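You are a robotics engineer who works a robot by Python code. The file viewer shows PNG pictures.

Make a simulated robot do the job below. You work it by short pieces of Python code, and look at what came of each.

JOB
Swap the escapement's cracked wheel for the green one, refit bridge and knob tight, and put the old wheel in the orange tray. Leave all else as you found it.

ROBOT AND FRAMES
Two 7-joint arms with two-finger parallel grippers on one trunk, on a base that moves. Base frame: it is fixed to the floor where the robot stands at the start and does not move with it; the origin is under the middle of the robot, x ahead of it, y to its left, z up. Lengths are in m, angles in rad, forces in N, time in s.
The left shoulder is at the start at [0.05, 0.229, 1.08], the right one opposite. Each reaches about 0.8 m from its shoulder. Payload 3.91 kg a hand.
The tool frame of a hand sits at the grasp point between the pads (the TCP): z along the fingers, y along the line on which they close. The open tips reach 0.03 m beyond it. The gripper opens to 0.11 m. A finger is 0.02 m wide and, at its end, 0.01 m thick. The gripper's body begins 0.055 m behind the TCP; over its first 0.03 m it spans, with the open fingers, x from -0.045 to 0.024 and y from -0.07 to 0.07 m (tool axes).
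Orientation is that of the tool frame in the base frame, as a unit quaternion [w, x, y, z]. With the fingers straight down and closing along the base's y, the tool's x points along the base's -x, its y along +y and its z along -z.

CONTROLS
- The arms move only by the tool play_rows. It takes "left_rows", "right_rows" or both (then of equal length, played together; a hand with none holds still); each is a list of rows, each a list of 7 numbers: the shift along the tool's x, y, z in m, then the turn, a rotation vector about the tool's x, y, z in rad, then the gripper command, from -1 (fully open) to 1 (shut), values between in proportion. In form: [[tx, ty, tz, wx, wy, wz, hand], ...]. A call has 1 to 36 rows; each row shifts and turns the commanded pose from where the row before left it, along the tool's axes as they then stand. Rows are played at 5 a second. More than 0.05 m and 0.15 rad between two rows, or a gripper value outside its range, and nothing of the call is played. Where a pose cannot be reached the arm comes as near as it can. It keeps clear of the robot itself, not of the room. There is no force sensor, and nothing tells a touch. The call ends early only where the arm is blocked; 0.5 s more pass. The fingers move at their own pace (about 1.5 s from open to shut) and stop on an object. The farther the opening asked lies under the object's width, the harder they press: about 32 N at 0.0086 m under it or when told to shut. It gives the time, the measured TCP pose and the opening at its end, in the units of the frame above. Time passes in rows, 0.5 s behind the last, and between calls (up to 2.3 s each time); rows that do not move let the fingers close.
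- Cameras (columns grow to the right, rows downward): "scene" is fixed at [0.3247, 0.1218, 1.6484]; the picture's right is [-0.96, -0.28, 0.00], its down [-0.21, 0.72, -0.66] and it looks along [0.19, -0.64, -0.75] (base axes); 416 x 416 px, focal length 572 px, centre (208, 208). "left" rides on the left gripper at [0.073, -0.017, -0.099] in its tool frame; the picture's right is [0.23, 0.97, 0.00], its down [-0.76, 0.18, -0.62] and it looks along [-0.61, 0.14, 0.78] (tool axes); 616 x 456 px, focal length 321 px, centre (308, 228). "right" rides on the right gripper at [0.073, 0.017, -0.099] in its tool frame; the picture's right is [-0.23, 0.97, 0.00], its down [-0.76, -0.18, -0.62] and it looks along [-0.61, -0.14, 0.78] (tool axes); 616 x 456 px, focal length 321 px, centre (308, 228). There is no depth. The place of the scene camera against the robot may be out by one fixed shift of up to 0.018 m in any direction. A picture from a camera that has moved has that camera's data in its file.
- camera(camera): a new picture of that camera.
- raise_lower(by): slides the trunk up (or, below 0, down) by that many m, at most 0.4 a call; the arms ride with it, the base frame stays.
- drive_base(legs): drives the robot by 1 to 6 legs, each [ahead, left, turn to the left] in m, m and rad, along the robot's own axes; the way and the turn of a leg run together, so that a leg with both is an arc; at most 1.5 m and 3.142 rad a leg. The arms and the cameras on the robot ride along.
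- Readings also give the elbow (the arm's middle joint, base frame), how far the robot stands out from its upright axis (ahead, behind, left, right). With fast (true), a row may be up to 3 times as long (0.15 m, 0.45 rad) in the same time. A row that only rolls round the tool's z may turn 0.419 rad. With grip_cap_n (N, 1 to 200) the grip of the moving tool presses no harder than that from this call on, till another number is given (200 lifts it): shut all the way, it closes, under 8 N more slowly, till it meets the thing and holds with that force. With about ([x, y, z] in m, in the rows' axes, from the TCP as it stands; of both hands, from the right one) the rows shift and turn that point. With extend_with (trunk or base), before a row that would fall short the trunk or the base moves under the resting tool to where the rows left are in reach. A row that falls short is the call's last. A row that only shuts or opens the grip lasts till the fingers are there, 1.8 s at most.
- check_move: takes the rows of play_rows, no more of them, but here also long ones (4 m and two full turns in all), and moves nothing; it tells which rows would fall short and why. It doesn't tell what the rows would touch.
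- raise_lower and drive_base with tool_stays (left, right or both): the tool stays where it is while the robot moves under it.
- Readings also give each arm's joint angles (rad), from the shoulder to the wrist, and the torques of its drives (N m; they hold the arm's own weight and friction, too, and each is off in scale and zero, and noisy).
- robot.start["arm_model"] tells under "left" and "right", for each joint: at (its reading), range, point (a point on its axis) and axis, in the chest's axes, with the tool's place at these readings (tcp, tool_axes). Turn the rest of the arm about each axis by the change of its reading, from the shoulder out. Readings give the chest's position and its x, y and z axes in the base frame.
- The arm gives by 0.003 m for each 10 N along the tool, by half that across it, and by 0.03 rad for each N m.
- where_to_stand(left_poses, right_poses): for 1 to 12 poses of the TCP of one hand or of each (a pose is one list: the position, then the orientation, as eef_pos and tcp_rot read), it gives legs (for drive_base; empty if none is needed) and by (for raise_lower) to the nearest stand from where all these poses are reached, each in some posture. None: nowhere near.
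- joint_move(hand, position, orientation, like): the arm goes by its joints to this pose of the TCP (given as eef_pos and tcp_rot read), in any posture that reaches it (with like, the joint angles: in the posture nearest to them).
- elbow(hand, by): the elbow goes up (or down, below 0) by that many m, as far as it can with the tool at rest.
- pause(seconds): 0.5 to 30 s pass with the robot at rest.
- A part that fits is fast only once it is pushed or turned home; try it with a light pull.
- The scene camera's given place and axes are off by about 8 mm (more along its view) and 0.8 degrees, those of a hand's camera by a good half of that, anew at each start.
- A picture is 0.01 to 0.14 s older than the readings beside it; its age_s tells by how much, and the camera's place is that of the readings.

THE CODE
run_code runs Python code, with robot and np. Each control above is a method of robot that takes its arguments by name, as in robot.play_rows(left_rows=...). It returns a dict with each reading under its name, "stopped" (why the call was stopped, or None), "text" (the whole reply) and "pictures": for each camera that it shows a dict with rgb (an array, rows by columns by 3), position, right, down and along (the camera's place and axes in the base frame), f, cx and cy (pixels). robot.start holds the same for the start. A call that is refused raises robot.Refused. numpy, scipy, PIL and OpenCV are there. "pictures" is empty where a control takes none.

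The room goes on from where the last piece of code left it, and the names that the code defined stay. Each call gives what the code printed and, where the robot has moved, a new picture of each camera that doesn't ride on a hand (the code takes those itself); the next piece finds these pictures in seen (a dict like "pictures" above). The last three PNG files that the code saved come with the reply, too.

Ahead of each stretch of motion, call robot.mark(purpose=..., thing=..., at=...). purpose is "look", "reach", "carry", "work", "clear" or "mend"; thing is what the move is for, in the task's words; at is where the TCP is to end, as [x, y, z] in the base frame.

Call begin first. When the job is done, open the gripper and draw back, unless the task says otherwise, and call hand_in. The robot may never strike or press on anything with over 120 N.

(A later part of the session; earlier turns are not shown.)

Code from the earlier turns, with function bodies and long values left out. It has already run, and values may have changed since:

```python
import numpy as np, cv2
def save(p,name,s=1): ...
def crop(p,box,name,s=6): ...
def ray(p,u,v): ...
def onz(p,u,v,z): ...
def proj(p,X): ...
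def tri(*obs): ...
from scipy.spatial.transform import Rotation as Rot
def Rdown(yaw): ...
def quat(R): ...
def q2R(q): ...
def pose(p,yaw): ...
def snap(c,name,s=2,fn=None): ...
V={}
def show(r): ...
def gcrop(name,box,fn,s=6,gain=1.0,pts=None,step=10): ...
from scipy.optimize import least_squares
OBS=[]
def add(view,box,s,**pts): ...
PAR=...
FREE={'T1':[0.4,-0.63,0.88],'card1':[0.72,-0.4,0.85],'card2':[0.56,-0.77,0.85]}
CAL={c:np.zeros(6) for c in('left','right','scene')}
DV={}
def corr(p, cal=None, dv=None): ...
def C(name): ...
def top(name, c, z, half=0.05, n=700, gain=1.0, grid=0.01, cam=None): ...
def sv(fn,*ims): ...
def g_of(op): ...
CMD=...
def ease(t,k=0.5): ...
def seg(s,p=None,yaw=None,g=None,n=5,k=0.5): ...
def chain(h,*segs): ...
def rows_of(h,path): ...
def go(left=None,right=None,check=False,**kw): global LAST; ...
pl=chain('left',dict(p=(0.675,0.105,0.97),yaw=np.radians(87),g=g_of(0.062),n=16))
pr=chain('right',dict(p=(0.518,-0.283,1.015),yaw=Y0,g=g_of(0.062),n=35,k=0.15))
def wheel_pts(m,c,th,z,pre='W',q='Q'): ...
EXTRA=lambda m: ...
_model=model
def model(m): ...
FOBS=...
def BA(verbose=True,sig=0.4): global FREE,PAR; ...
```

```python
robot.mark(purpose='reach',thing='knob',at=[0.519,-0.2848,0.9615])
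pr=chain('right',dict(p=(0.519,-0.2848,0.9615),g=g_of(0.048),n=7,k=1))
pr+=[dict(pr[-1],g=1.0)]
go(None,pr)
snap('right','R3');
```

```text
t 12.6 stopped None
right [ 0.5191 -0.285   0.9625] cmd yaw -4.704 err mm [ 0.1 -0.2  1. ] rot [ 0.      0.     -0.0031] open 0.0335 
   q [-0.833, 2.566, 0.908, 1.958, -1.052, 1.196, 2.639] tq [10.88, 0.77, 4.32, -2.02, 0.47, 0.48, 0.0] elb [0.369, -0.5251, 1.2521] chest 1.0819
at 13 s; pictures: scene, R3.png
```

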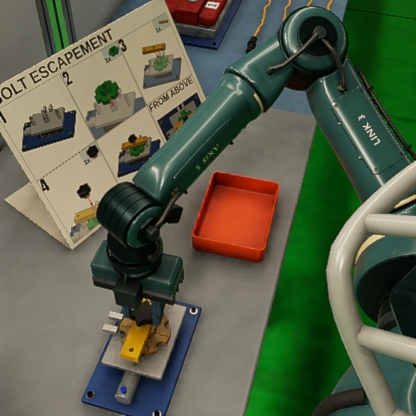

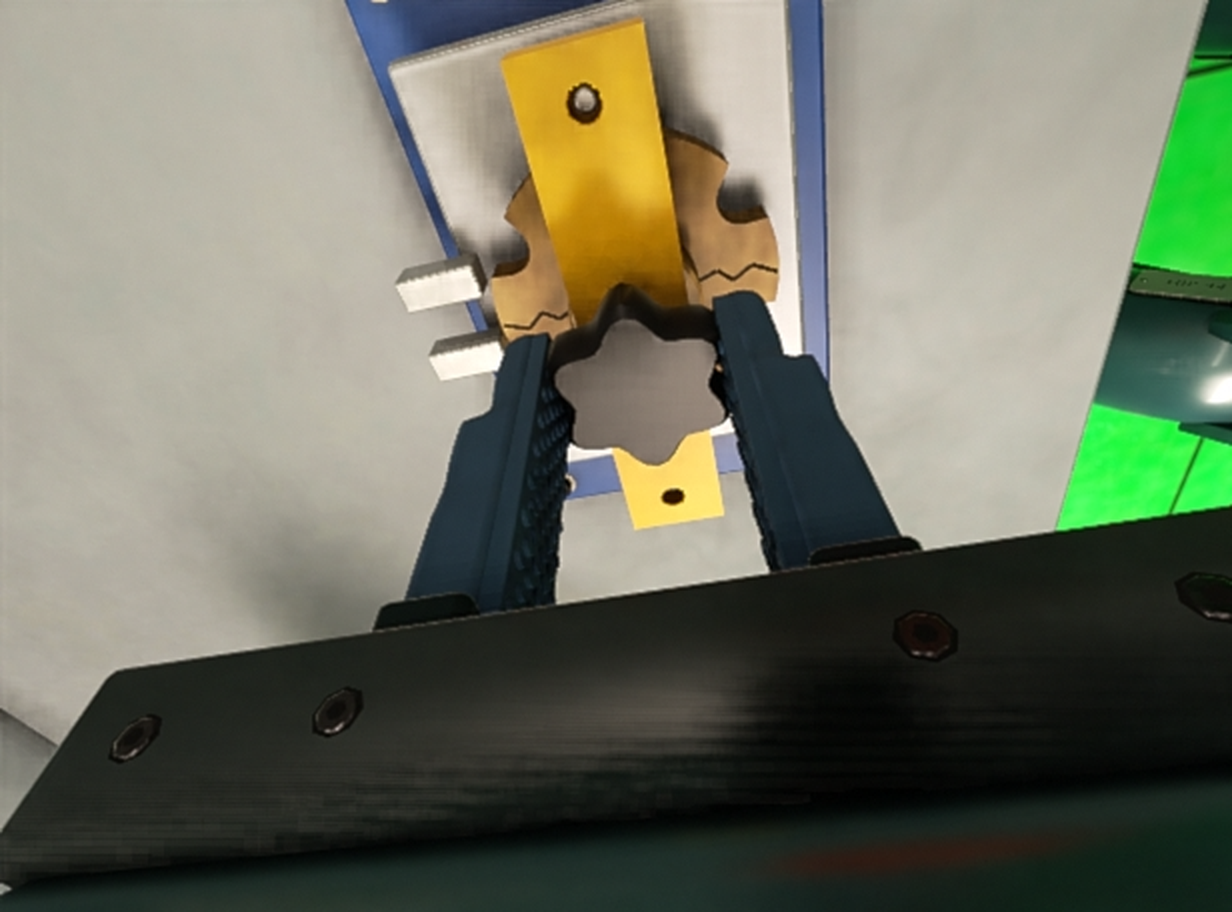

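```python
gcrop('R3',(185,0,425,270),'a.png',5)
p=C('R3'); print(onz(p,640/2,387/2,PAR['zK']),p['tcp'])
sv('b.png',top('R3',p['tcp'],PAR['zK'],0.03,gain=1.5))
```

```text
[ 0.5207 -0.2862  0.9489] [ 0.5191 -0.285   0.9625]
at 13 s; pictures: a.png, b.png
```

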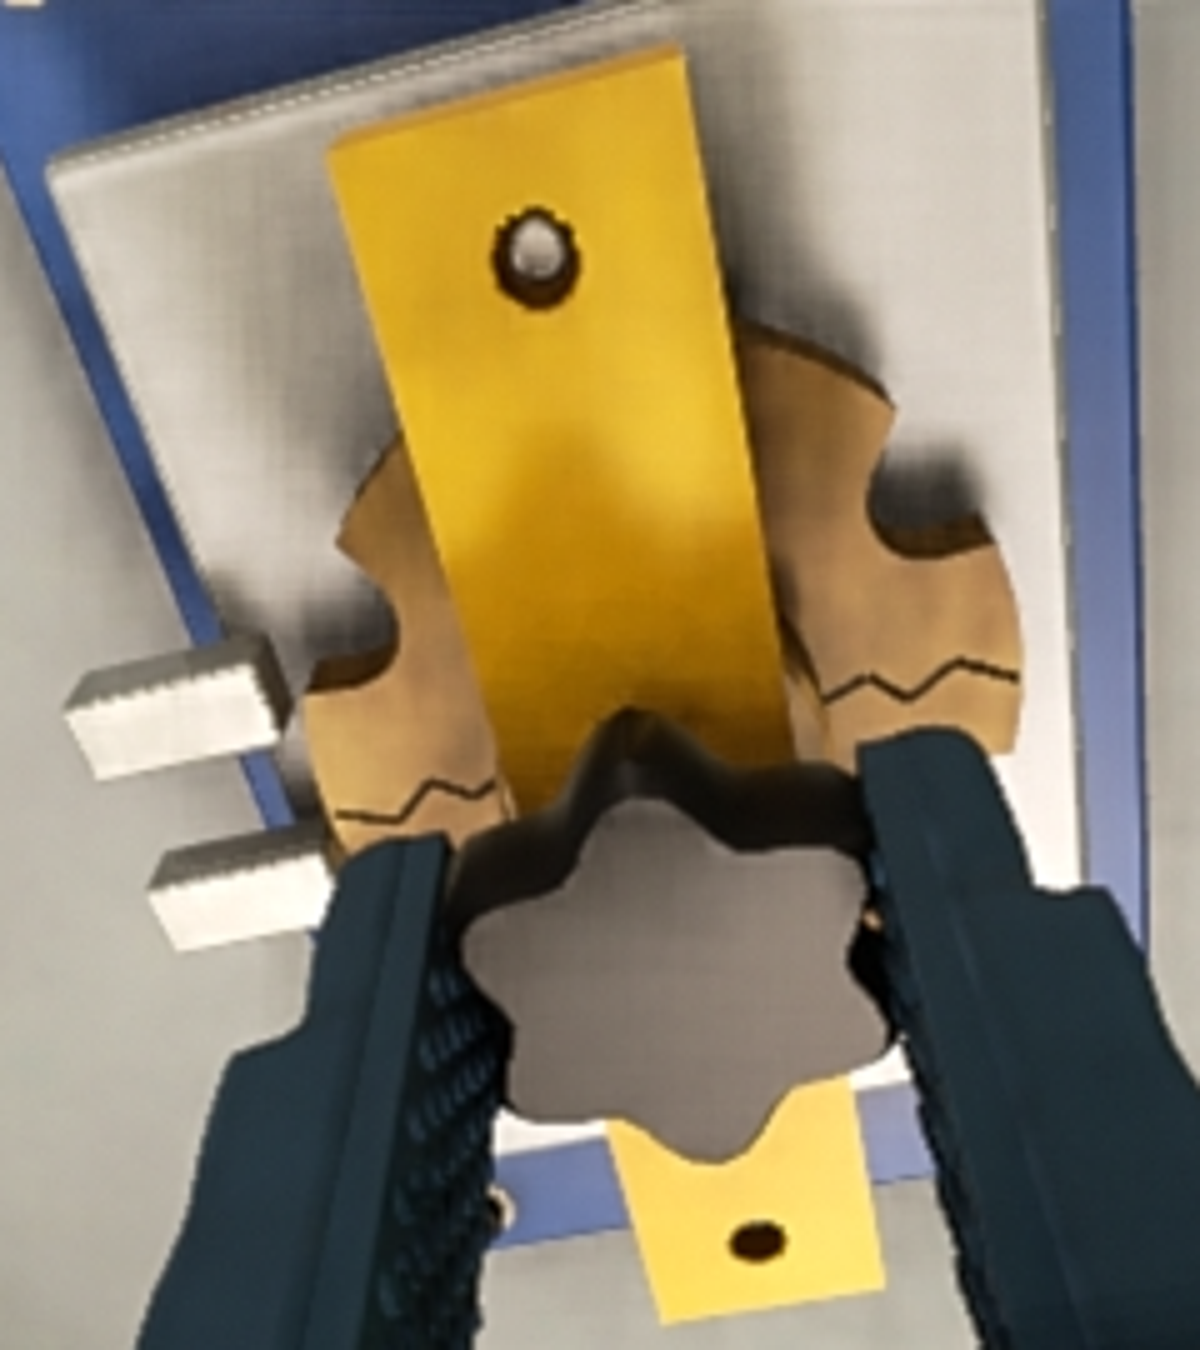

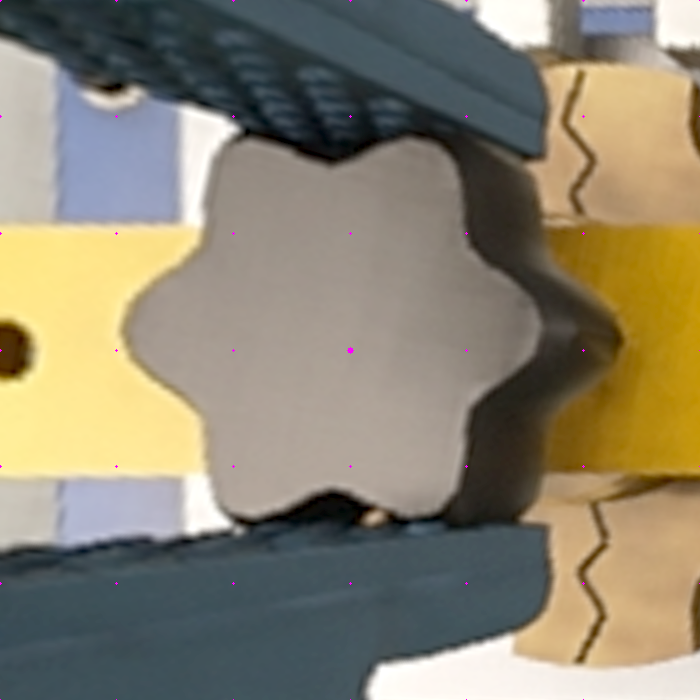

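```python
add('R3',(185,0),5,Hm=(536,258),Hp=(757,1241),Bfm=(328,154),Bnm=(684,55),Bfp=(663,1325),Bnp=(885,1288),Pfm=(49,178),G1=(64,714),G2=(97,781),G3=(147,893),G4=(179,952),
   O5a=(336,543),O5b=(304,695),O2b=(1014,752),O3a=(994,545),O3b=(896,409),K1=(718,1163),K4=(637,797),K5=(464,945),K2=(887,1045),K3=(852,862),K0=(513,1110))
FOBS+=[('R3',1,-1,185+446/5,832/5),('R3',1,1,185+858/5,744/5)]
BA()
p=C('R3'); print(p['R'].T@(np.array([PAR['cx'],PAR['cy'],PAR['zK']])-p['tcp']-DV['R3'][:3]))
```

```text
rms 0.34652873915284516 [(('L0', 'G1'), array([-1.3, -0.4])), (('R1', 'Hm'), array([-1.1,  0.7])), (('R0', 'Anm'), array([-0.7,  0.8])), (('R2', 'Afp'), array([0.8, 0.6])), (('L0', 'W1a'), array([ 0.9, -0.2])), (('R2', 'Pfm'), array([-0. , -0.9]))]
fingers [ 0.9  0.1  0.  -1.  -1.8  1.3 -1.  -0.3  0.1  0.3  0.3  0.9  0.  -0.7
  0.2  0.7  0.1 -0.9  0.2 -0.3 -0.9 -0.4 -1.5  0.6 -0.6 -0.6 -0.7 -0.4
  3.5  0.2  3.8  0.6]
{'cx': '0.5197±0.4', 'cy': '-0.2842±0.3', 'yaw': '0.0028±1.5', 'zA': '0.8499±2.1', 'zP': '0.8860±2.0', 'zB': '0.9249±2.0', 'zK': '0.9493±2.0', 'aP': '0.0455±0.1', 'bP': '0.0610±0.1', 'aB': '0.0130±0.1', 'bB': '0.0601±0.1', 'hd': '0.0501±0.1', 'aS': '0.0511±0.2', 'ySm': '-0.0785±0.3', 'ySp': '0.0990±0.3', 'aA': '0.0612±0.2', 'yAm': '-0.0894±0.3', 'yAp': '0.1095±0.4', 'rK': '0.0181±0.2', 'thK': '0.5272±9.2', 'blue_y': '0.0902±0.4', 'blue_z': '0.8837±2.2', 'xG': '0.0621±0.2', 'zG': '0.8964±2.1', 'yG1': '0.0153±0.1', 'yG2': '0.0073±0.1', 'gx': '0.6812±0.5', 'gy': '0.1099±0.5', 'gth': '-0.0655±2.9', 'zD': '0.8500±2.1', 'hH': '0.0144±0.3', 'rW': '0.0382±0.1', 'al': '0.2211±1.3', 'sq': '0.0082±0.1', 'oth': '0.5231±2.0', 'zO': '0.8964±2.0', 'fw': '0.0095±0.1', 'fz': '0.0276±2.0', 'fy': '0.0010±0.2'}
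{'T1': array([ 0.3898, -0.6542,  0.8849]), 'card1': array([ 0.7084, -0.418 ,  0.8528]), 'card2': array([ 0.5481, -0.8115,  0.8458])}
{'left': array([ 0.0038, -0.0006,  0.0014,  0.006 ,  0.0013,  0.0035]), 'right': array([-0.0058,  0.0033,  0.0045,  0.0048,  0.0026, -0.0053]), 'scene': array([ 0.006 , -0.0076,  0.0036,  0.0082,  0.0162, -0.006 ])}
{'L0': [-0.1, 0.1, 0.0, -0.4, 0.4, -0.3], 'L1': [0.7, 0.3, -0.2, 1.0, -0.2, -0.0], 'L2': [0.0, 0.1, 0.0, -0.1, -0.3, -0.2], 'R0': [0.3, -0.2, 0.1, -1.4, -0.6, 0.4], 'R1': [-0.1, 0.1, -0.1, -0.2, -0.1, 0.6], 'R2': [0.1, 0.1, -0.2, -1.0, 1.3, -0.0], 'R3': [-1.0, -0.6, 0.4, -0.3, 1.2, -0.1]}
[-0.0015 -0.0016  0.0135]
at 13 s; pictures: none, as the robot has not moved
```

```python
Ec=np.array([0.5197,-0.2842])
def helix(h,yaw1,z1,o=(0,0),c=None,step=0.145,g=None):
    s=CMD[h]; c=Ec if c is None else c; n=int(np.ceil(abs(yaw1-s['yaw'])/step)); out=[]
    f=lambda y:c-(Rdown(y)@np.array([o[0],o[1],0]))[:2]
    d0=s['p'][:2]-f(s['yaw'])
    for i in range(1,n+1):
        y=s['yaw']+(yaw1-s['yaw'])*i/n
        out.append(dict(p=np.r_[f(y)+d0*max(0,1-i/3),s['p'][2]+(z1-s['p'][2])*i/n],yaw=y,g=s['g'] if g is None else g))
    return out
robot.mark(purpose='work',thing='knob (unscrew)',at=[0.5197,-0.283,0.963])
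go(None,helix('right',np.radians(-89.5),0.963,o=(-0.0012,0)))
snap('right','R4');
```

```text
t 17.4 stopped None
right [ 0.5193 -0.2824  0.9631] cmd yaw -1.562 err mm [-0.4  0.6  0.1] rot [-0.0014 -0.0014 -0.0002] open 0.0335 
   q [-1.025, 2.478, 1.157, 1.955, -1.194, 1.37, -0.421] tq [13.05, -0.22, 6.88, -3.57, -0.22, 0.01, -0.01] elb [0.387, -0.5465, 1.2066] chest 1.0792
at 17 s; pictures: scene, R4.png
```

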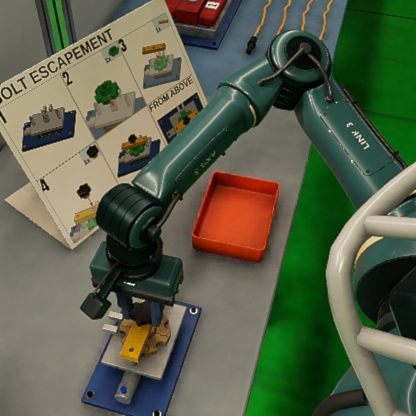

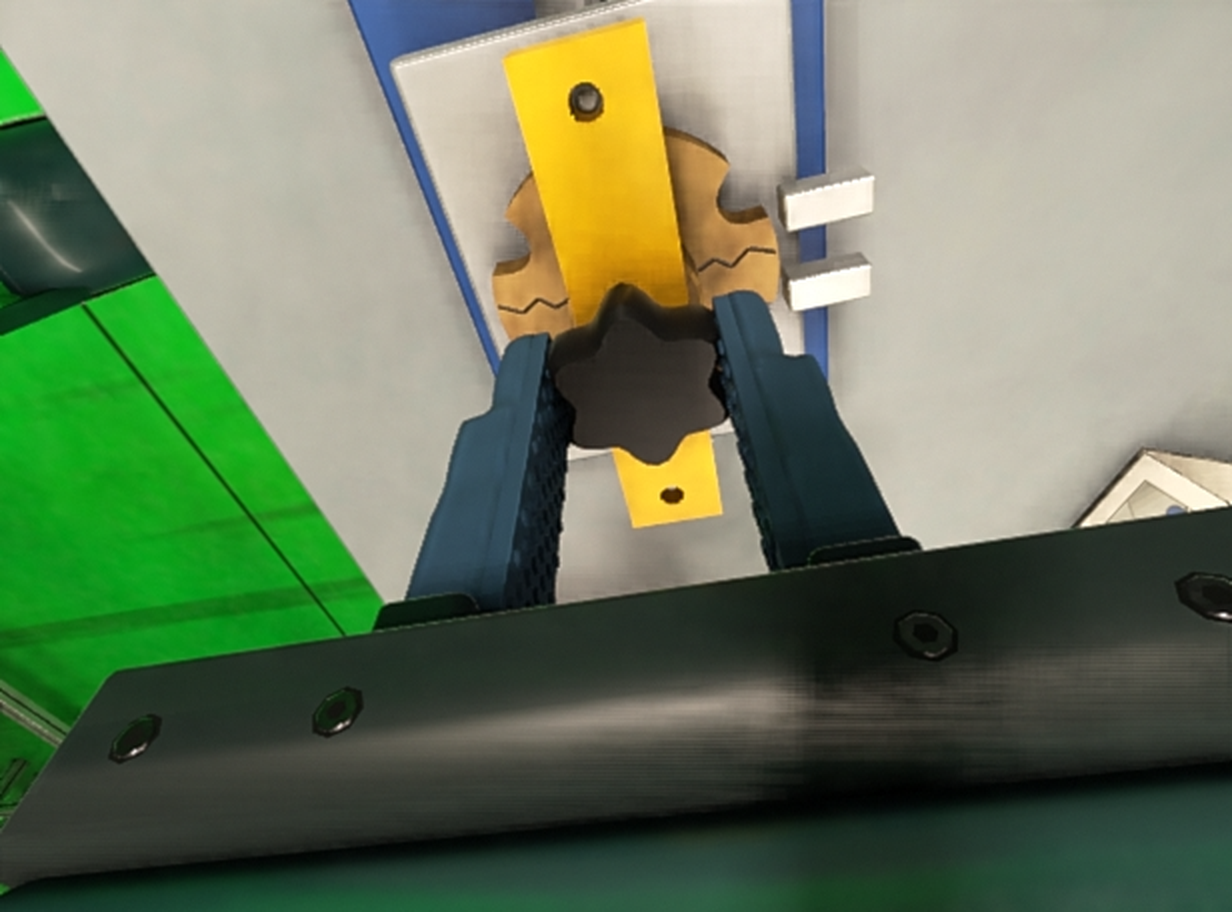

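```python
gcrop('R4',(185,0,445,270),'a.png',5)
```

```text
at 17 s; pictures: a.png
```

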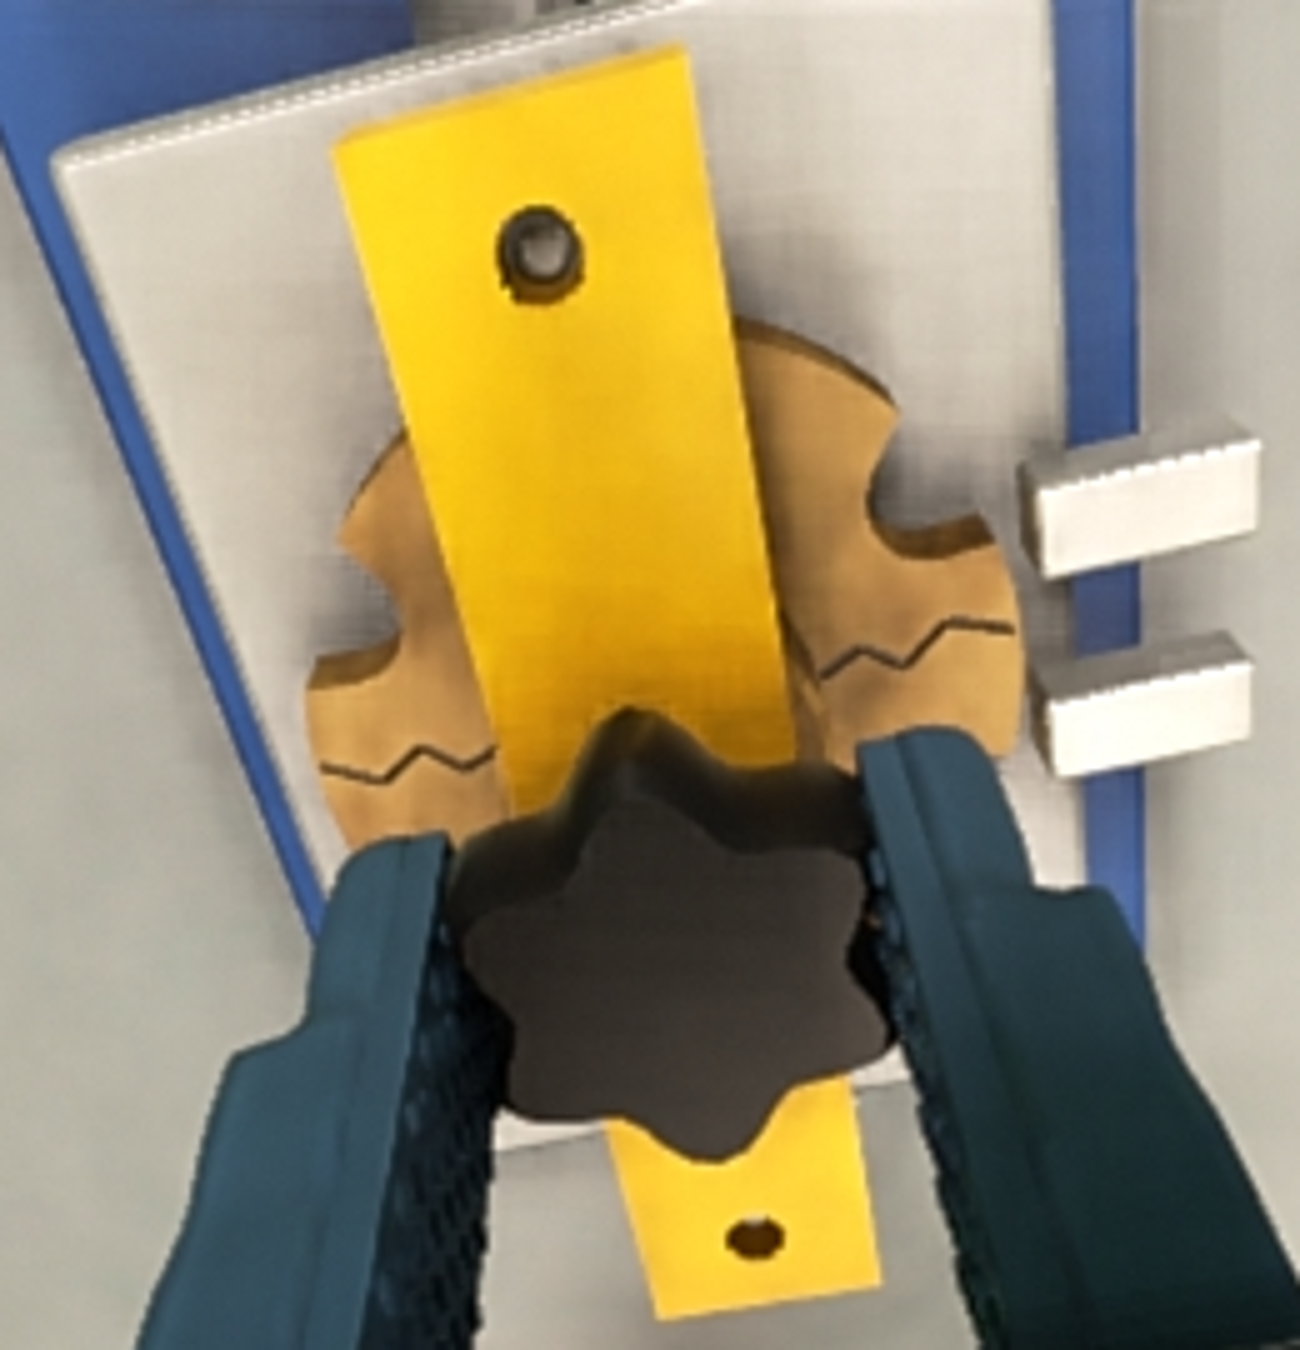

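```python
add('R4',(185,0),5,Hp=(541,255),Hm=(755,1238),Bnp=(333,150),Bfp=(689,55),Bnm=(659,1321),Bfm=(882,1283),Pnp=(57,168),G4=(1261,443),G3=(1257,528),G2=(1252,664),G1=(1250,736),
   O2a=(339,541),O2b=(306,692),O5b=(1012,755),O0a=(994,545),O0b=(900,415))
FOBS+=[('R4',1,-1,185+446/5,832/5),('R4',1,1,185+858/5,744/5)]
INTR={'left':np.zeros(2),'right':np.zeros(2),'scene':np.zeros(2)}
def projd(p,X,k):
    d=np.array(X)-p['position']; z=d@p['along']; x=np.stack([(d@p['right'])/z,(d@p['down'])/z],-1)
    return np.array([p['cx'],p['cy']])+p['f']*(1+k[0])*x*(1+k[1]*(x**2).sum(-1,keepdims=True))
def BA(verbose=True,sig=0.4,sp=0.0008,sr=0.002,si=(1e-5,1e-5),sf=0.5,keep=True):
    global PAR,FREE
    keys=list(PAR); fk=list(FREE); views=sorted({o[0] for o in OBS}); hv=[v for v in views if V[v]['cam']!='scene']
    x0=np.r_[[PAR[k] for k in keys],np.ravel([FREE[k] for k in fk]),CAL['left'],CAL['right'],CAL['scene'],np.zeros(6),np.ravel([DV.get(v,np.zeros(6)) for v in hv])]
    cs=('left','right','scene')
    def un(x):
        i=len(keys); m=dict(zip(keys,x[:i])); f={k:x[i+3*j:i+3*j+3] for j,k in enumerate(fk)}; i+=3*len(fk)
        cal={c:x[i+6*j:i+6*j+6] for j,c in enumerate(cs)}; i+=18
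        it={c:x[i+2*j:i+2*j+2] for j,c in enumerate(cs)}; i+=6
        dv={v:x[i+6*j:i+6*j+6] for j,v in enumerate(hv)}; return m,f,cal,it,dv
    byv={v:[i for i,o in enumerate(OBS) if o[0]==v] for v in views}
    UV=np.array([o[2:] for o in OBS]); W=np.array([1/(sig*(3 if o[1][0] in 'TK' or o[1][:4]=='card' else 1)) for o in OBS])[:,None]
    def res(x):
        m,f,cal,it,dv=un(x); pts=model(m); pts.update(f); r=np.zeros((len(OBS),2))
        for v in views:
            c=V[v]['cam']; r[byv[v]]=projd(corr(V[v],cal[c],dv.get(v)),np.array([pts[OBS[i][1]] for i in byv[v]]),it[c])
        r=list((r-UV)*W); cc={v:corr(V[v],cal[V[v]['cam']]) for v in {o[0] for o in FOBS}}
        for v,sx,sy,u,w in FOBS:
            p=V[v]; r.append((projd(cc[v],p['tcp']+p['R']@np.array([sx*m['fw'],sy*(p['open']/2+m['fy']),m['fz']]),it[p['cam']])-(u,w))/sf)
        pr=[cal['left']/([.004]*3+[.006]*3),cal['right']/([.004]*3+[.006]*3),cal['scene']/([.012]*3+[.01]*3)]+[dv[v]/([sp]*3+[sr]*3) for v in hv]
        return np.r_[np.ravel(r),np.ravel(pr),np.ravel([it[c]/si for c in cs]),(x[:len(keys)]-x0[:len(keys)])/0.3,(m['fz']-0.03)/0.002,m['fy']/0.001]
    s=least_squares(res,x0,loss='soft_l1',f_scale=2.0,x_scale='jac')
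    m,f,cal,it,dv=un(s.x)
    if keep: PAR=m; FREE=f; CAL.update(cal); DV.update(dv)
    sd=np.sqrt(np.diag(np.linalg.pinv(s.jac.T@s.jac)))
    r=s.fun[:2*len(OBS)].reshape(-1,2)*sig
    if verbose:
        print('cost',s.cost,'rms',np.sqrt((r**2).mean()),[(OBS[i][:2],r[i].round(1)) for i in np.argsort(-(r**2).sum(1))[:6]])
        print('fingers',(s.fun[2*len(OBS):2*len(OBS)+2*len(FOBS)]*sf).round(1))
        print({k:'%.4f±%.1f'%(m[k],sd[i]*1000) for i,k in enumerate(keys)}); print(f); print(cal,it)
        print({v:(dv[v]*1000).round(1).tolist() for v in hv[-10:]})
BA(keep=False,si=(0.02,0.05)); print()
BA()
for v in('R2','R3','R4'):
    p=V[v]; print(v,p['tcp']+DV[v][:3],'cam in tool',p['R'].T@(p['position']-p['tcp']), p['R'].T@p['along'])
```

```text
cost 177.44568692551172 rms 0.337949218710744 [(('L0', 'G1'), array([-1.2, -0.5])), (('R1', 'Hm'), array([-1.1,  0.6])), (('R2', 'Afp'), array([0.8, 0.8])), (('R2', 'Pfm'), array([ 0., -1.])), (('L0', 'W1a'), array([ 1. , -0.2])), (('R0', 'Anm'), array([-0.6,  0.7]))]
fingers [ 1.  -0.2  0.1 -1.  -1.6  0.9 -0.9 -0.2  0.   0.3  0.2  1.   0.1 -0.6
  0.3  0.9 -0.  -1.   0.1 -0.2 -0.9 -0.7 -1.4  0.6 -0.3 -1.1 -0.5 -0.6
  3.5 -0.1  3.9  0.2 -0.2  0.9  0.3  1.3]
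{'cx': '0.5195±0.4', 'cy': '-0.2842±0.4', 'yaw': '0.0022±1.6', 'zA': '0.8483±2.0', 'zP': '0.8844±1.9', 'zB': '0.9234±1.9', 'zK': '0.9480±1.9', 'aP': '0.0455±0.1', 'bP': '0.0611±0.2', 'aB': '0.0130±0.1', 'bB': '0.0601±0.2', 'hd': '0.0502±0.1', 'aS': '0.0512±0.2', 'ySm': '-0.0785±0.4', 'ySp': '0.0991±0.3', 'aA': '0.0611±0.2', 'yAm': '-0.0894±0.3', 'yAp': '0.1096±0.4', 'rK': '0.0180±0.2', 'thK': '0.5266±9.2', 'blue_y': '0.0903±0.4', 'blue_z': '0.8821±2.1', 'xG': '0.0621±0.2', 'zG': '0.8946±1.9', 'yG1': '0.0154±0.1', 'yG2': '0.0072±0.1', 'gx': '0.6811±0.7', 'gy': '0.1100±0.8', 'gth': '-0.0659±3.2', 'zD': '0.8486±2.1', 'hH': '0.0144±0.4', 'rW': '0.0382±0.1', 'al': '0.2204±1.2', 'sq': '0.0082±0.1', 'oth': '0.5220±1.7', 'zO': '0.8950±1.9', 'fw': '0.0095±0.1', 'fz': '0.0288±1.8', 'fy': '0.0010±0.2'}
{'T1': array([ 0.3895, -0.6544,  0.8833]), 'card1': array([ 0.7068, -0.4168,  0.8528]), 'card2': array([ 0.5478, -0.812 ,  0.8439])}
{'left': array([ 0.0037, -0.0013,  0.0022,  0.0068,  0.0015,  0.004 ]), 'right': array([-0.0059,  0.0029,  0.0061,  0.0067,  0.003 , -0.0049]), 'scene': array([ 0.0053, -0.0062,  0.0044,  0.0082,  0.017 , -0.0059])} {'left': array([ 0.0001, -0.0001]), 'right': array([-0.0033,  0.0001]), 'scene': array([ 0.004 , -0.0222])}
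{'L0': [0.0, 0.2, 0.0, -0.0, 0.4, -0.7], 'L1': [0.9, 0.3, -0.4, 1.1, 0.3, -0.4], 'L2': [-0.1, 0.3, -0.1, -0.1, -0.5, -0.5], 'R0': [0.4, -0.2, -0.0, -2.3, -0.4, 0.6], 'R1': [-0.2, 0.0, -0.3, -0.8, -0.4, 1.0], 'R2': [-0.1, 0.1, -0.4, -0.3, 1.9, -0.8], 'R3': [-1.3, -0.8, 0.3, 0.4, 2.1, -0.8], 'R4': [0.2, 0.1, 1.1, 1.7, -1.2, 2.0]}

cost 178.70611531178986 rms 0.339830110790009 [(('L0', 'G1'), array([-1.3, -0.5])), (('R1', 'Hm'), array([-1.1,  0.6])), (('R2', 'Afp'), array([0.8, 0.8])), (('L0', 'W1a'), array([ 1. , -0.2])), (('R2', 'Pfm'), array([ 0.1, -0.9])), (('R0', 'Anm'), array([-0.7,  0.7]))]
fingers [ 1.  -0.2  0.1 -1.1 -1.6  0.9 -0.9 -0.2  0.   0.3  0.2  1.   0.1 -0.6
  0.3  0.9 -0.  -1.   0.1 -0.2 -0.9 -0.7 -1.4  0.6 -0.4 -1.1 -0.5 -0.6
  3.6 -0.1  4.   0.2 -0.2  0.9  0.4  1.3]
{'cx': '0.5195±0.4', 'cy': '-0.2842±0.4', 'yaw': '0.0023±1.6', 'zA': '0.8481±1.9', 'zP': '0.8843±1.9', 'zB': '0.9233±1.9', 'zK': '0.9479±1.9', 'aP': '0.0455±0.1', 'bP': '0.0611±0.2', 'aB': '0.0131±0.1', 'bB': '0.0602±0.1', 'hd': '0.0502±0.1', 'aS': '0.0511±0.2', 'ySm': '-0.0785±0.3', 'ySp': '0.0991±0.3', 'aA': '0.0611±0.2', 'yAm': '-0.0894±0.3', 'yAp': '0.1095±0.4', 'rK': '0.0180±0.2', 'thK': '0.5265±9.2', 'blue_y': '0.0903±0.4', 'blue_z': '0.8819±2.0', 'xG': '0.0621±0.2', 'zG': '0.8945±1.9', 'yG1': '0.0154±0.1', 'yG2': '0.0072±0.1', 'gx': '0.6811±0.7', 'gy': '0.1100±0.7', 'gth': '-0.0659±3.2', 'zD': '0.8486±2.0', 'hH': '0.0144±0.4', 'rW': '0.0381±0.1', 'al': '0.2204±1.2', 'sq': '0.0082±0.1', 'oth': '0.5220±1.7', 'zO': '0.8949±1.9', 'fw': '0.0095±0.1', 'fz': '0.0289±1.8', 'fy': '0.0010±0.2'}
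{'T1': array([ 0.3896, -0.6542,  0.8834]), 'card1': array([ 0.7084, -0.4184,  0.8504]), 'card2': array([ 0.5475, -0.8108,  0.8445])}
{'left': array([ 0.0037, -0.0013,  0.0023,  0.0069,  0.0015,  0.004 ]), 'right': array([-0.0059,  0.0029,  0.0057,  0.0074,  0.0032, -0.0049]), 'scene': array([ 0.0057, -0.0069,  0.0048,  0.0077,  0.0167, -0.006 ])} {'left': array([0., 0.]), 'right': array([-0.,  0.]), 'scene': array([ 0., -0.])}
{'L0': [0.1, 0.2, -0.0, -0.0, 0.4, -0.7], 'L1': [0.9, 0.3, -0.5, 1.1, 0.3, -0.3], 'L2': [-0.2, 0.3, -0.1, -0.1, -0.4, -0.5], 'R0': [0.3, -0.2, 0.2, -2.2, -0.7, 0.6], 'R1': [-0.2, 0.1, -0.3, -0.8, -0.5, 1.0], 'R2': [-0.1, 0.1, -0.4, -0.6, 1.9, -0.9], 'R3': [-1.2, -0.8, 0.2, 0.3, 2.1, -0.8], 'R4': [0.3, 0.1, 1.0, 1.6, -1.1, 2.1]}
R2 [ 0.5188 -0.2823  1.0134] cam in tool [ 0.0745  0.0181 -0.1004] [-0.6079 -0.1398  0.7816]
R3 [ 0.5179 -0.2858  0.9627] cam in tool [ 0.073   0.0162 -0.098 ] [-0.6047 -0.1417  0.7837]
R4 [ 0.5196 -0.2823  0.9641] cam in tool [ 0.0732  0.0179 -0.0971] [-0.6073 -0.1421  0.7816]
at 17 s; pictures: none, as the robot has not moved
```

```python
def orth(M): U,_,Vt=np.linalg.svd(M); return U@Vt
MNT={'left':(np.array([0.073,-0.017,-0.099]),orth(np.array([[0.2272,0.9738,0],[-0.7609,0.1775,-0.6241],[-0.6078,0.1418,0.7813]]).T)),
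     'right':(np.array([0.073,0.017,-0.099]),orth(np.array([[-0.2272,0.9738,0],[-0.7609,-0.1775,-0.6241],[-0.6078,-0.1418,0.7813]]).T))}
def fuse(p):
    t,M=MNT[p['cam']]; Rc=orth(np.stack([p['right'],p['down'],p['along']],1))@M.T; pc=np.array(p['position'])-Rc@t
    p['pc'],p['Rc']=pc,Rc; p['p0']=(pc+p['tcp'])/2; p['R0']=orth(Rc+p['R'])
for v,p in V.items():
    if p['cam']!='scene': fuse(p)
_snap=snap
def snap(c,name,s=2,fn=None):
    p=_snap(c,name,s,fn)
    if c!='scene': fuse(p); p['cmd']=dict(CMD[c])
    return p
def toolpose(p,dv=None):
    if dv is None: return p['p0'],p['R0']
    return p['p0']+dv[:3],Rot.from_rotvec(dv[3:]).as_matrix()@p['R0']
def corr(p,cal=None,dv=None):
    cal=CAL[p['cam']] if cal is None else cal
    if p['cam']=='scene':
        M=orth(np.stack([p['right'],p['down'],p['along']],1)); o=np.array(p['position'])
    else:
        P_,R_=toolpose(p,dv); t,Mm=MNT[p['cam']]; o=P_+R_@t; M=R_@Mm
    o=o+M@cal[:3]; M=M@Rot.from_rotvec(cal[3:]).as_matrix()
    q=dict(p); q.update(position=o,right=M[:,0],down=M[:,1],along=M[:,2]); return q
import inspect
def BA(verbose=True,sig=0.4,sp=0.0006,sr=0.0015,sf=0.5):
    global PAR,FREE
    keys=list(PAR); fk=list(FREE); views=sorted({o[0] for o in OBS}); hv=[v for v in views if V[v]['cam']!='scene']
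    x0=np.r_[[PAR[k] for k in keys],np.ravel([FREE[k] for k in fk]),CAL['left'],CAL['right'],CAL['scene'],np.ravel([DV.get(v,np.zeros(6)) for v in hv])]
    cs=('left','right','scene')
    def un(x):
        i=len(keys); m=dict(zip(keys,x[:i])); f={k:x[i+3*j:i+3*j+3] for j,k in enumerate(fk)}; i+=3*len(fk)
        cal={c:x[i+6*j:i+6*j+6] for j,c in enumerate(cs)}; i+=18
        dv={v:x[i+6*j:i+6*j+6] for j,v in enumerate(hv)}; return m,f,cal,dv
    byv={v:[i for i,o in enumerate(OBS) if o[0]==v] for v in views}
    UV=np.array([o[2:] for o in OBS]); W=np.array([1/(sig*(3 if o[1][0] in 'TK' or o[1][:4]=='card' else 1)) for o in OBS])[:,None]
    def res(x):
        m,f,cal,dv=un(x); pts=model(m); pts.update(f); r=np.zeros((len(OBS),2))
        for v in views:
            c=V[v]['cam']; r[byv[v]]=proj(corr(V[v],cal[c],dv.get(v)),np.array([pts[OBS[i][1]] for i in byv[v]]))
        r=list((r-UV)*W); cc={v:corr(V[v],cal[V[v]['cam']]) for v in {o[0] for o in FOBS}}
        for v,sx,sy,u,w in FOBS:
            p=V[v]; r.append((proj(cc[v],p['p0']+p['R0']@np.array([sx*m['fw'],sy*(p['open']/2+m['fy']),m['fz']]))-(u,w))/sf)
        pr=[cal['left']/([.004]*3+[.006]*3),cal['right']/([.004]*3+[.006]*3),cal['scene']/([.012]*3+[.01]*3)]+[dv[v]/([sp]*3+[sr]*3) for v in hv]
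        return np.r_[np.ravel(r),np.ravel(pr),(x[:len(keys)]-x0[:len(keys)])/0.3,(m['fz']-0.03)/0.002,m['fy']/0.001]
    s=least_squares(res,x0,loss='soft_l1',f_scale=2.0,x_scale='jac')
    m,f,cal,dv=un(s.x); PAR=m; FREE=f; CAL.update(cal); DV.update(dv)
    sd=np.sqrt(np.diag(np.linalg.pinv(s.jac.T@s.jac)))
    r=s.fun[:2*len(OBS)].reshape(-1,2)*sig
    if verbose:
        print('cost',s.cost,'rms',np.sqrt((r**2).mean()),[(OBS[i][:2],r[i].round(1)) for i in np.argsort(-(r**2).sum(1))[:6]])
        print('fingers',(s.fun[2*len(OBS):2*len(OBS)+2*len(FOBS)]*sf).round(1))
        print({k:'%.4f±%.1f'%(m[k],sd[i]*1000) for i,k in enumerate(keys)}); print(f); print(cal)
        for v in hv:
            p=V[v]; T=p['p0']+dv[v][:3]; print(v,T,'true-read',((T-p['tcp'])*1000).round(1),'true-cam',((T-p['pc'])*1000).round(1),'rot',(dv[v][3:]*1000).round(1))
BA()
for v in('R3','R4'):
    P_,R_=toolpose(V[v],DV[v]); print(R_.T@(np.array([PAR['cx'],PAR['cy'],PAR['zK']])-P_))
```

```text
cost 137.1407696575798 rms 0.3448271679258568 [(('R1', 'Hm'), array([-1.2,  0.7])), (('L0', 'G1'), array([-1.2, -0.4])), (('R0', 'Anm'), array([-0.7,  0.8])), (('R2', 'Afp'), array([0.8, 0.7])), (('R2', 'Pfm'), array([ 0., -1.])), (('L0', 'W1a'), array([ 1. , -0.2]))]
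fingers [ 0.6 -0.2 -0.2 -1.  -0.1  0.4 -0.3 -0.3 -0.1  0.1  0.3  0.3 -0.1 -0.3
  0.   0.9  0.  -0.6  0.3 -0.1  0.4 -0.1 -0.4  0.7  0.2 -0.5  0.1 -0.6
  0.  -0.1 -0.3  0.5  0.  -0.1 -0.3  0.5]
{'cx': '0.5193±0.3', 'cy': '-0.2839±0.3', 'yaw': '0.0028±1.3', 'zA': '0.8483±1.9', 'zP': '0.8844±1.8', 'zB': '0.9234±1.8', 'zK': '0.9478±1.8', 'aP': '0.0455±0.1', 'bP': '0.0611±0.1', 'aB': '0.0131±0.1', 'bB': '0.0602±0.1', 'hd': '0.0502±0.1', 'aS': '0.0511±0.2', 'ySm': '-0.0785±0.3', 'ySp': '0.0991±0.3', 'aA': '0.0611±0.2', 'yAm': '-0.0894±0.3', 'yAp': '0.1096±0.4', 'rK': '0.0181±0.2', 'thK': '0.5269±9.2', 'blue_y': '0.0904±0.4', 'blue_z': '0.8821±2.0', 'xG': '0.0621±0.2', 'zG': '0.8947±1.8', 'yG1': '0.0154±0.1', 'yG2': '0.0072±0.1', 'gx': '0.6806±0.6', 'gy': '0.1100±0.6', 'gth': '-0.0661±2.9', 'zD': '0.8489±1.9', 'hH': '0.0144±0.3', 'rW': '0.0382±0.1', 'al': '0.2204±1.2', 'sq': '0.0082±0.1', 'oth': '0.5221±1.7', 'zO': '0.8950±1.8', 'fw': '0.0095±0.1', 'fz': '0.0288±1.7', 'fy': '0.0010±0.1'}
{'T1': array([ 0.3896, -0.6544,  0.8828]), 'card1': array([ 0.7078, -0.4174,  0.8517]), 'card2': array([ 0.5474, -0.8102,  0.8448])}
{'left': array([ 0.0048, -0.0013,  0.002 ,  0.0073,  0.0008,  0.0041]), 'right': array([-0.0054,  0.0021,  0.0052,  0.0066,  0.0047, -0.0055]), 'scene': array([ 0.0062, -0.0065,  0.0041,  0.008 ,  0.0163, -0.0062])}
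L0 [ 0.4158 -0.0045  1.1164] true-read [-0.1  0.5  0. ] true-cam [ 0.3 -0.3 -0.3] rot [ 0.1  0.1 -0.5]
L1 [ 0.5288 -0.145   1.1164] true-read [ 0.1 -0.1 -0.4] true-cam [ 0.8  0.1 -0.4] rot [ 0.6  0.4 -0.5]
L2 [0.6751 0.1043 0.9696] true-read [-0.7  0.5 -0.4] true-cam [0.3 0.6 0.2] rot [ 0.1 -0.1 -0.2]
R0 [ 0.3199 -0.3585  1.0395] true-read [ 0.3  0.2 -0.1] true-cam [ 0.5 -1.1  0.4] rot [-2.1 -0.6  0.2]
R1 [ 0.4319 -0.4993  1.0387] true-read [-0.1  0.5 -0.1] true-cam [ 0.2 -0.7 -0.1] rot [-0.5 -0.4  0.2]
R2 [ 0.5182 -0.283   1.0149] true-read [-0.7 -0.6  1.1] true-cam [ 0.6  0.9 -0.2] rot [-0.2  1.1 -0.4]
R3 [ 0.5193 -0.2854  0.9617] true-read [ 0.2 -0.4 -0.8] true-cam [-0.6 -0.   0.5] rot [-0.1  1.2 -1.4]
R4 [ 0.5192 -0.2823  0.9624] true-read [-0.1  0.1 -0.7] true-cam [-0.9 -0.1  1.3] rot [ 1.  -0.2  1.5]
[-0.0015 -0.      0.0139]
[-0.0016  0.      0.0146]
at 17 s; pictures: none, as the robot has not moved
```

```python
Ec=np.array([0.5193,-0.2839])
robot.mark(purpose='work',thing='knob (unscrew)',at=[0.518,-0.2847,0.965])
go(None,helix('right',np.radians(30.5),0.965,o=(-0.0015,0)))
snap('right','R5');
gcrop('R5',(170,0,470,290),'a.png',4)
```

```text
t 20.7 stopped None
right [ 0.5189 -0.2855  0.9631] cmd yaw 0.532 err mm [ 0.9 -0.8 -1.9] rot [0.     0.     0.0023] open 0.0335 
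   q [-1.011, 2.473, 1.145, 1.962, -1.187, 1.363, -2.519] tq [12.92, 0.95, 7.37, -2.36, 0.7, 0.21, -0.04] elb [0.3821, -0.5446, 1.2082] chest 1.0795
at 21 s; pictures: scene, R5.png, a.png
```

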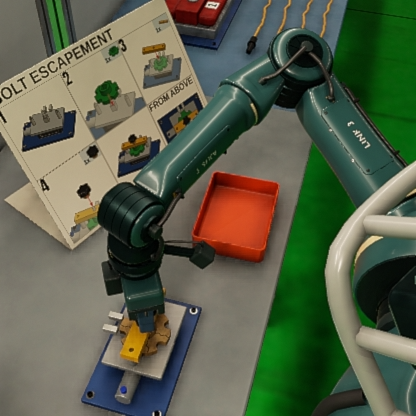

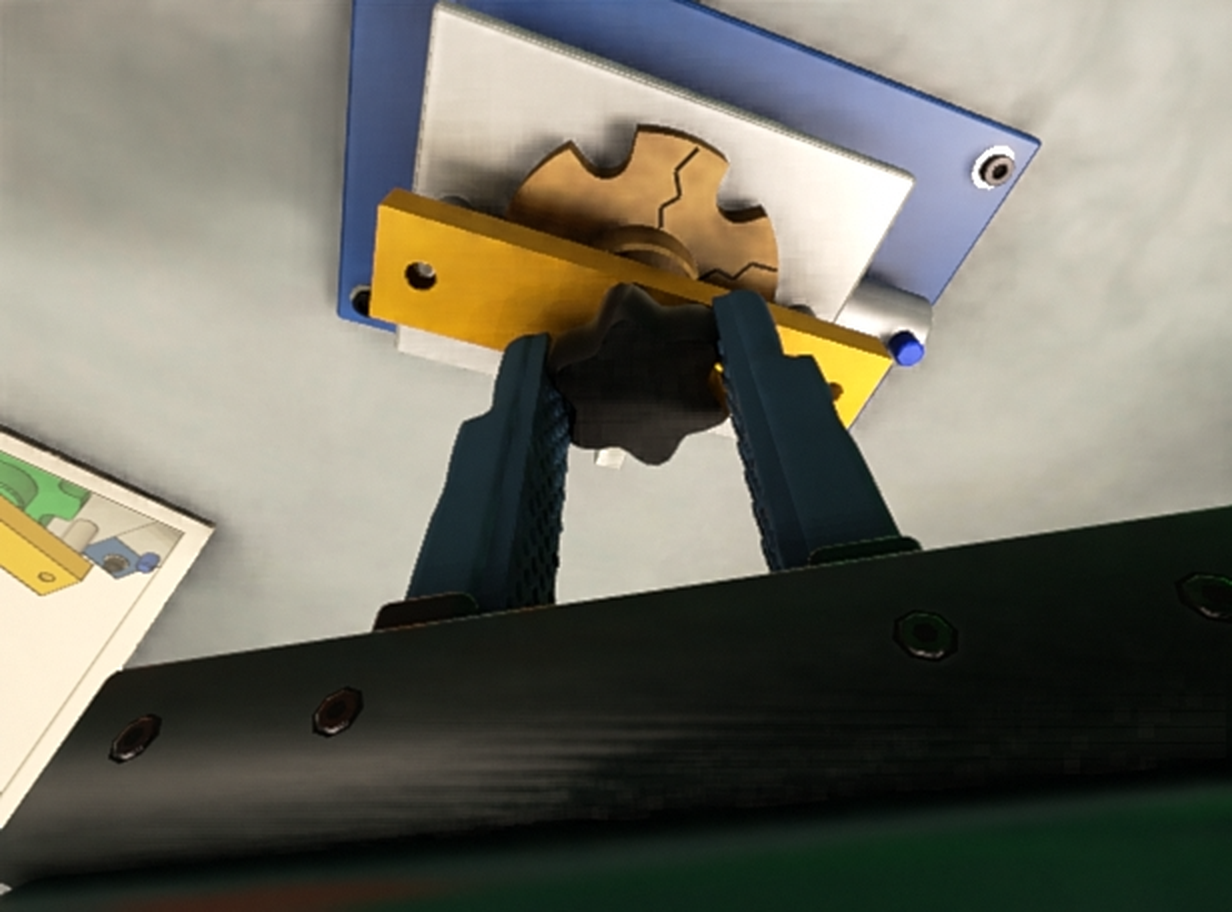

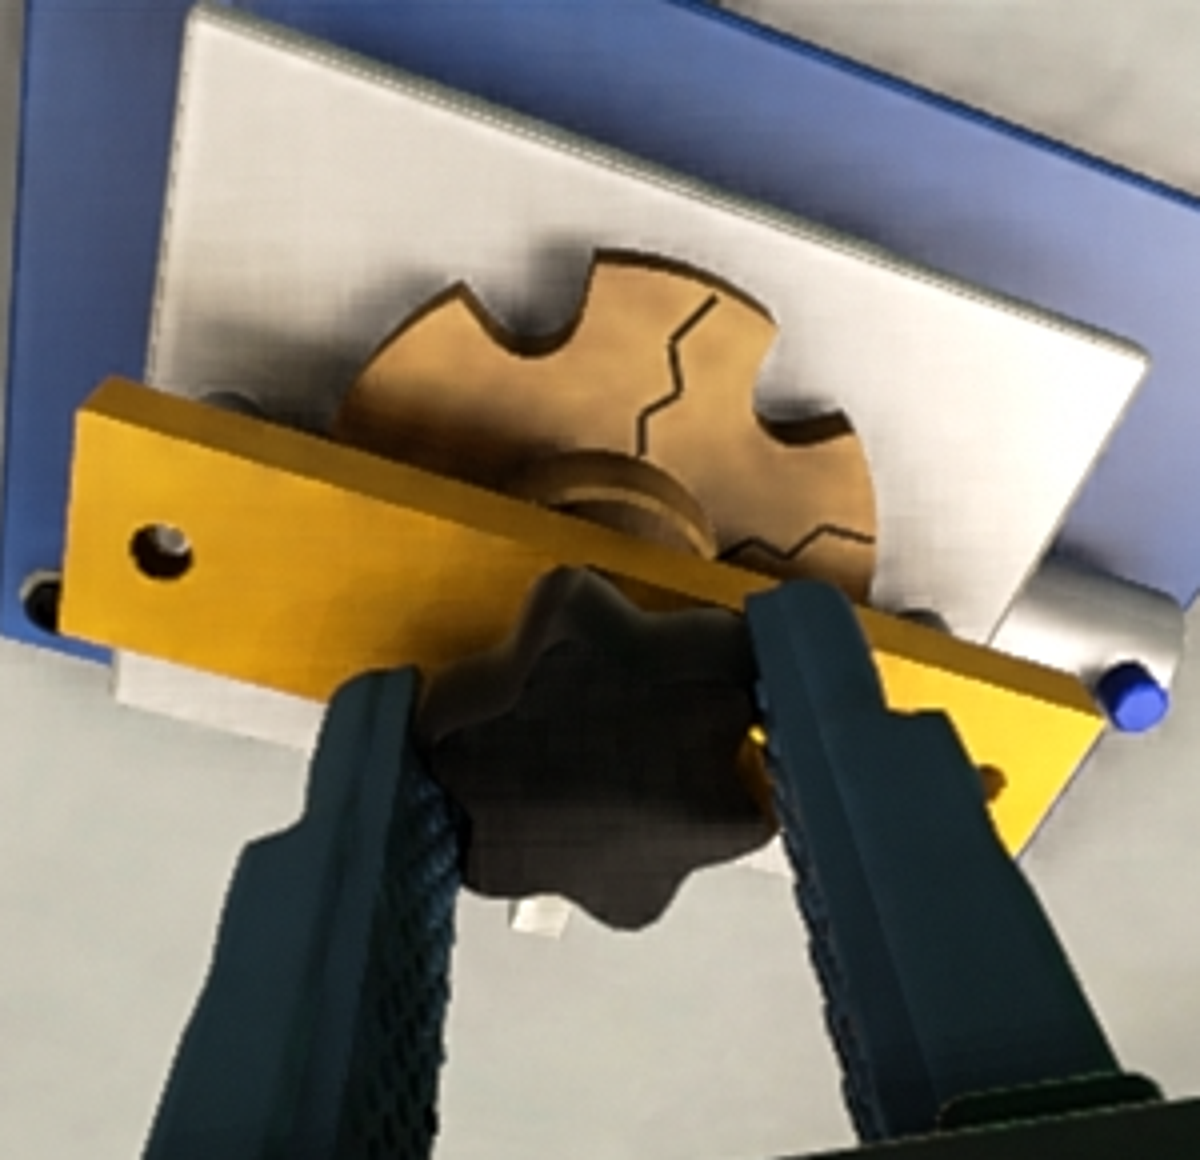

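```python
add('R5',(170,0),4,Hm=(161,550),Bnm=(76,411),Bfm=(59,633),Bnp=(1105,718),Pnm=(190,18),Pnp=(1147,365),Pfm=(114,701),O3b=(459,297),O3a=(594,265),O2b=(778,330),O2a=(853,432),blue=(1139,704),G1=(511,931),G2=(560,937))
add('R5',(0,0),2,Snp=(993,167),card1=(215,525))
BA()
```

```text
cost 558.044969483282 rms 2.5143897944000293 [(('R5', 'G1'), array([-33.4,  -8. ])), (('R5', 'G2'), array([-33.4,  -6.5])), (('R1', 'Hm'), array([-1.3,  0.6])), (('R2', 'Pfm'), array([ 0.2, -1.3])), (('L0', 'G1'), array([-1.2, -0.3])), (('R5', 'Pnp'), array([ 0.4, -1.1]))]
fingers [ 0.6 -0.1 -0.2 -0.9 -0.1  0.4 -0.3 -0.3 -0.1  0.1  0.3  0.3 -0.1 -0.3
  0.   0.9  0.  -0.6  0.3 -0.1  0.5 -0.1 -0.3  0.8  0.2 -0.6  0.  -0.7
 -0.  -0.1 -0.3  0.5 -0.  -0.1 -0.3  0.5]
{'cx': '0.5194±0.3', 'cy': '-0.2840±0.3', 'yaw': '0.0034±1.3', 'zA': '0.8487±1.9', 'zP': '0.8848±1.8', 'zB': '0.9235±1.8', 'zK': '0.9480±1.8', 'aP': '0.0452±0.1', 'bP': '0.0612±0.1', 'aB': '0.0130±0.1', 'bB': '0.0602±0.1', 'hd': '0.0503±0.1', 'aS': '0.0512±0.2', 'ySm': '-0.0785±0.3', 'ySp': '0.0993±0.3', 'aA': '0.0611±0.2', 'yAm': '-0.0894±0.3', 'yAp': '0.1096±0.4', 'rK': '0.0181±0.2', 'thK': '0.5264±9.2', 'blue_y': '0.0903±0.3', 'blue_z': '0.8818±1.9', 'xG': '0.0620±0.2', 'zG': '0.8951±1.8', 'yG1': '0.0153±0.1', 'yG2': '0.0072±0.1', 'gx': '0.6807±0.6', 'gy': '0.1099±0.6', 'gth': '-0.0658±2.8', 'zD': '0.8491±1.9', 'hH': '0.0143±0.3', 'rW': '0.0381±0.1', 'al': '0.2192±1.1', 'sq': '0.0082±0.1', 'oth': '0.5212±1.5', 'zO': '0.8952±1.8', 'fw': '0.0095±0.1', 'fz': '0.0288±1.7', 'fy': '0.0010±0.1'}
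{'T1': array([ 0.3896, -0.6543,  0.8831]), 'card1': array([ 0.7174, -0.4283,  0.8369]), 'card2': array([ 0.5482, -0.8117,  0.8439])}
{'left': array([ 0.0048, -0.0014,  0.002 ,  0.0069,  0.0005,  0.0037]), 'right': array([-0.0053,  0.0021,  0.0052,  0.0063,  0.0044, -0.0049]), 'scene': array([ 0.0068, -0.0058,  0.0039,  0.0091,  0.0155, -0.0061])}
L0 [ 0.4158 -0.0044  1.1164] true-read [-0.1  0.6 -0. ] true-cam [ 0.3 -0.3 -0.3] rot [-0.   0.  -0.5]
L1 [ 0.5288 -0.1451  1.1165] true-read [ 0.1 -0.2 -0.3] true-cam [ 0.8  0.1 -0.4] rot [ 0.6  0.4 -0.3]
L2 [0.6751 0.1042 0.9695] true-read [-0.7  0.4 -0.5] true-cam [0.3 0.5 0.2] rot [ 0.1 -0.1 -0.2]
R0 [ 0.3199 -0.3585  1.0397] true-read [0.3 0.2 0.1] true-cam [ 0.6 -1.2  0.5] rot [-2.1 -0.8  0.6]
R1 [ 0.432  -0.4993  1.0387] true-read [ 0.   0.5 -0.1] true-cam [ 0.3 -0.7 -0.1] rot [-0.6 -0.6  0.4]
R2 [ 0.5183 -0.283   1.015 ] true-read [-0.6 -0.6  1.2] true-cam [ 0.7  0.8 -0.1] rot [0.3 1.  0.3]
R3 [ 0.5194 -0.2854  0.9618] true-read [ 0.3 -0.4 -0.7] true-cam [-0.4 -0.   0.6] rot [ 0.1  0.9 -0.5]
R4 [ 0.5193 -0.2824  0.9625] true-read [ 0.   0.  -0.6] true-cam [-0.8 -0.2  1.3] rot [ 1.  -0.8  1.9]
R5 [ 0.5182 -0.2845  0.9624] true-read [-0.7  1.  -0.7] true-cam [-0.6 -0.5 -0.2] rot [-0.7  1.  -5.6]
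at 21 s; pictures: none, as the robot has not moved
```

```python
OBS[:]=[(o[0],{'G1':'G3','G2':'G4'}[o[1]],o[2],o[3]) if o[0]=='R5' and o[1] in('G1','G2') else o for o in OBS]
BA(verbose=False); print('R5 true',V['R5']['p0']+DV['R5'][:3], PAR['cx'],PAR['cy'],PAR['yaw'])
def roll(s,yaw1,step=0.4,g=None):
    n=int(np.ceil(abs(yaw1-s['yaw'])/step))
    return [dict(p=s['p'].copy(),yaw=s['yaw']+(yaw1-s['yaw'])*i/n,g=s['g'] if g is None else g) for i in range(1,n+1)]
def st(s,**k):
    t=dict(s); t.update(k); t['p']=np.array(t['p'],float); return t
YA,YB=np.radians(-269.5),np.radians(30.5)
def unscrew_stroke(zgrip):
    s=CMD['right']; go_=g_of(0.052)
    pa=[st(s,p=[s['p'][0],s['p'][1],zgrip])]
    pa+=[st(pa[-1],g=go_)]
    pa+=[st(pa[-1],p=[Ec[0],Ec[1],zgrip],yaw=s['yaw']-0.14)]
    pa+=roll(pa[-1],YA,0.41)
    pa+=[st(pa[-1]),st(pa[-1],g=1.0)]
    pa+=[st(pa[-1],p=[Ec[0],Ec[1],zgrip+0.003],yaw=YA+0.14)]
    pa+=roll(pa[-1],YB,0.34)
    print(len(pa)); return go(None,pa)
robot.mark(purpose='work',thing='knob (unscrew)',at=[Ec[0],Ec[1],0.9657])
unscrew_stroke(0.9627)
snap('right','R6');
```

```text
R5 true [ 0.5181 -0.2844  0.9627] 0.5194553258306966 -0.28393891082005135 0.0037469128625716636
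34
t 28.9 stopped None
right [ 0.5206 -0.2839  0.9644] cmd yaw 0.532 err mm [ 1.3  0.  -1.3] rot [-0.0009 -0.0044  0.0023] open 0.0335 
   q [-1.021, 2.475, 1.157, 1.957, -1.197, 1.372, -2.513] tq [12.35, 0.9, 7.14, -1.79, 0.78, 0.21, -0.04] elb [0.3814, -0.5459, 1.2089] chest 1.0808
at 29 s; pictures: scene, R6.png
```

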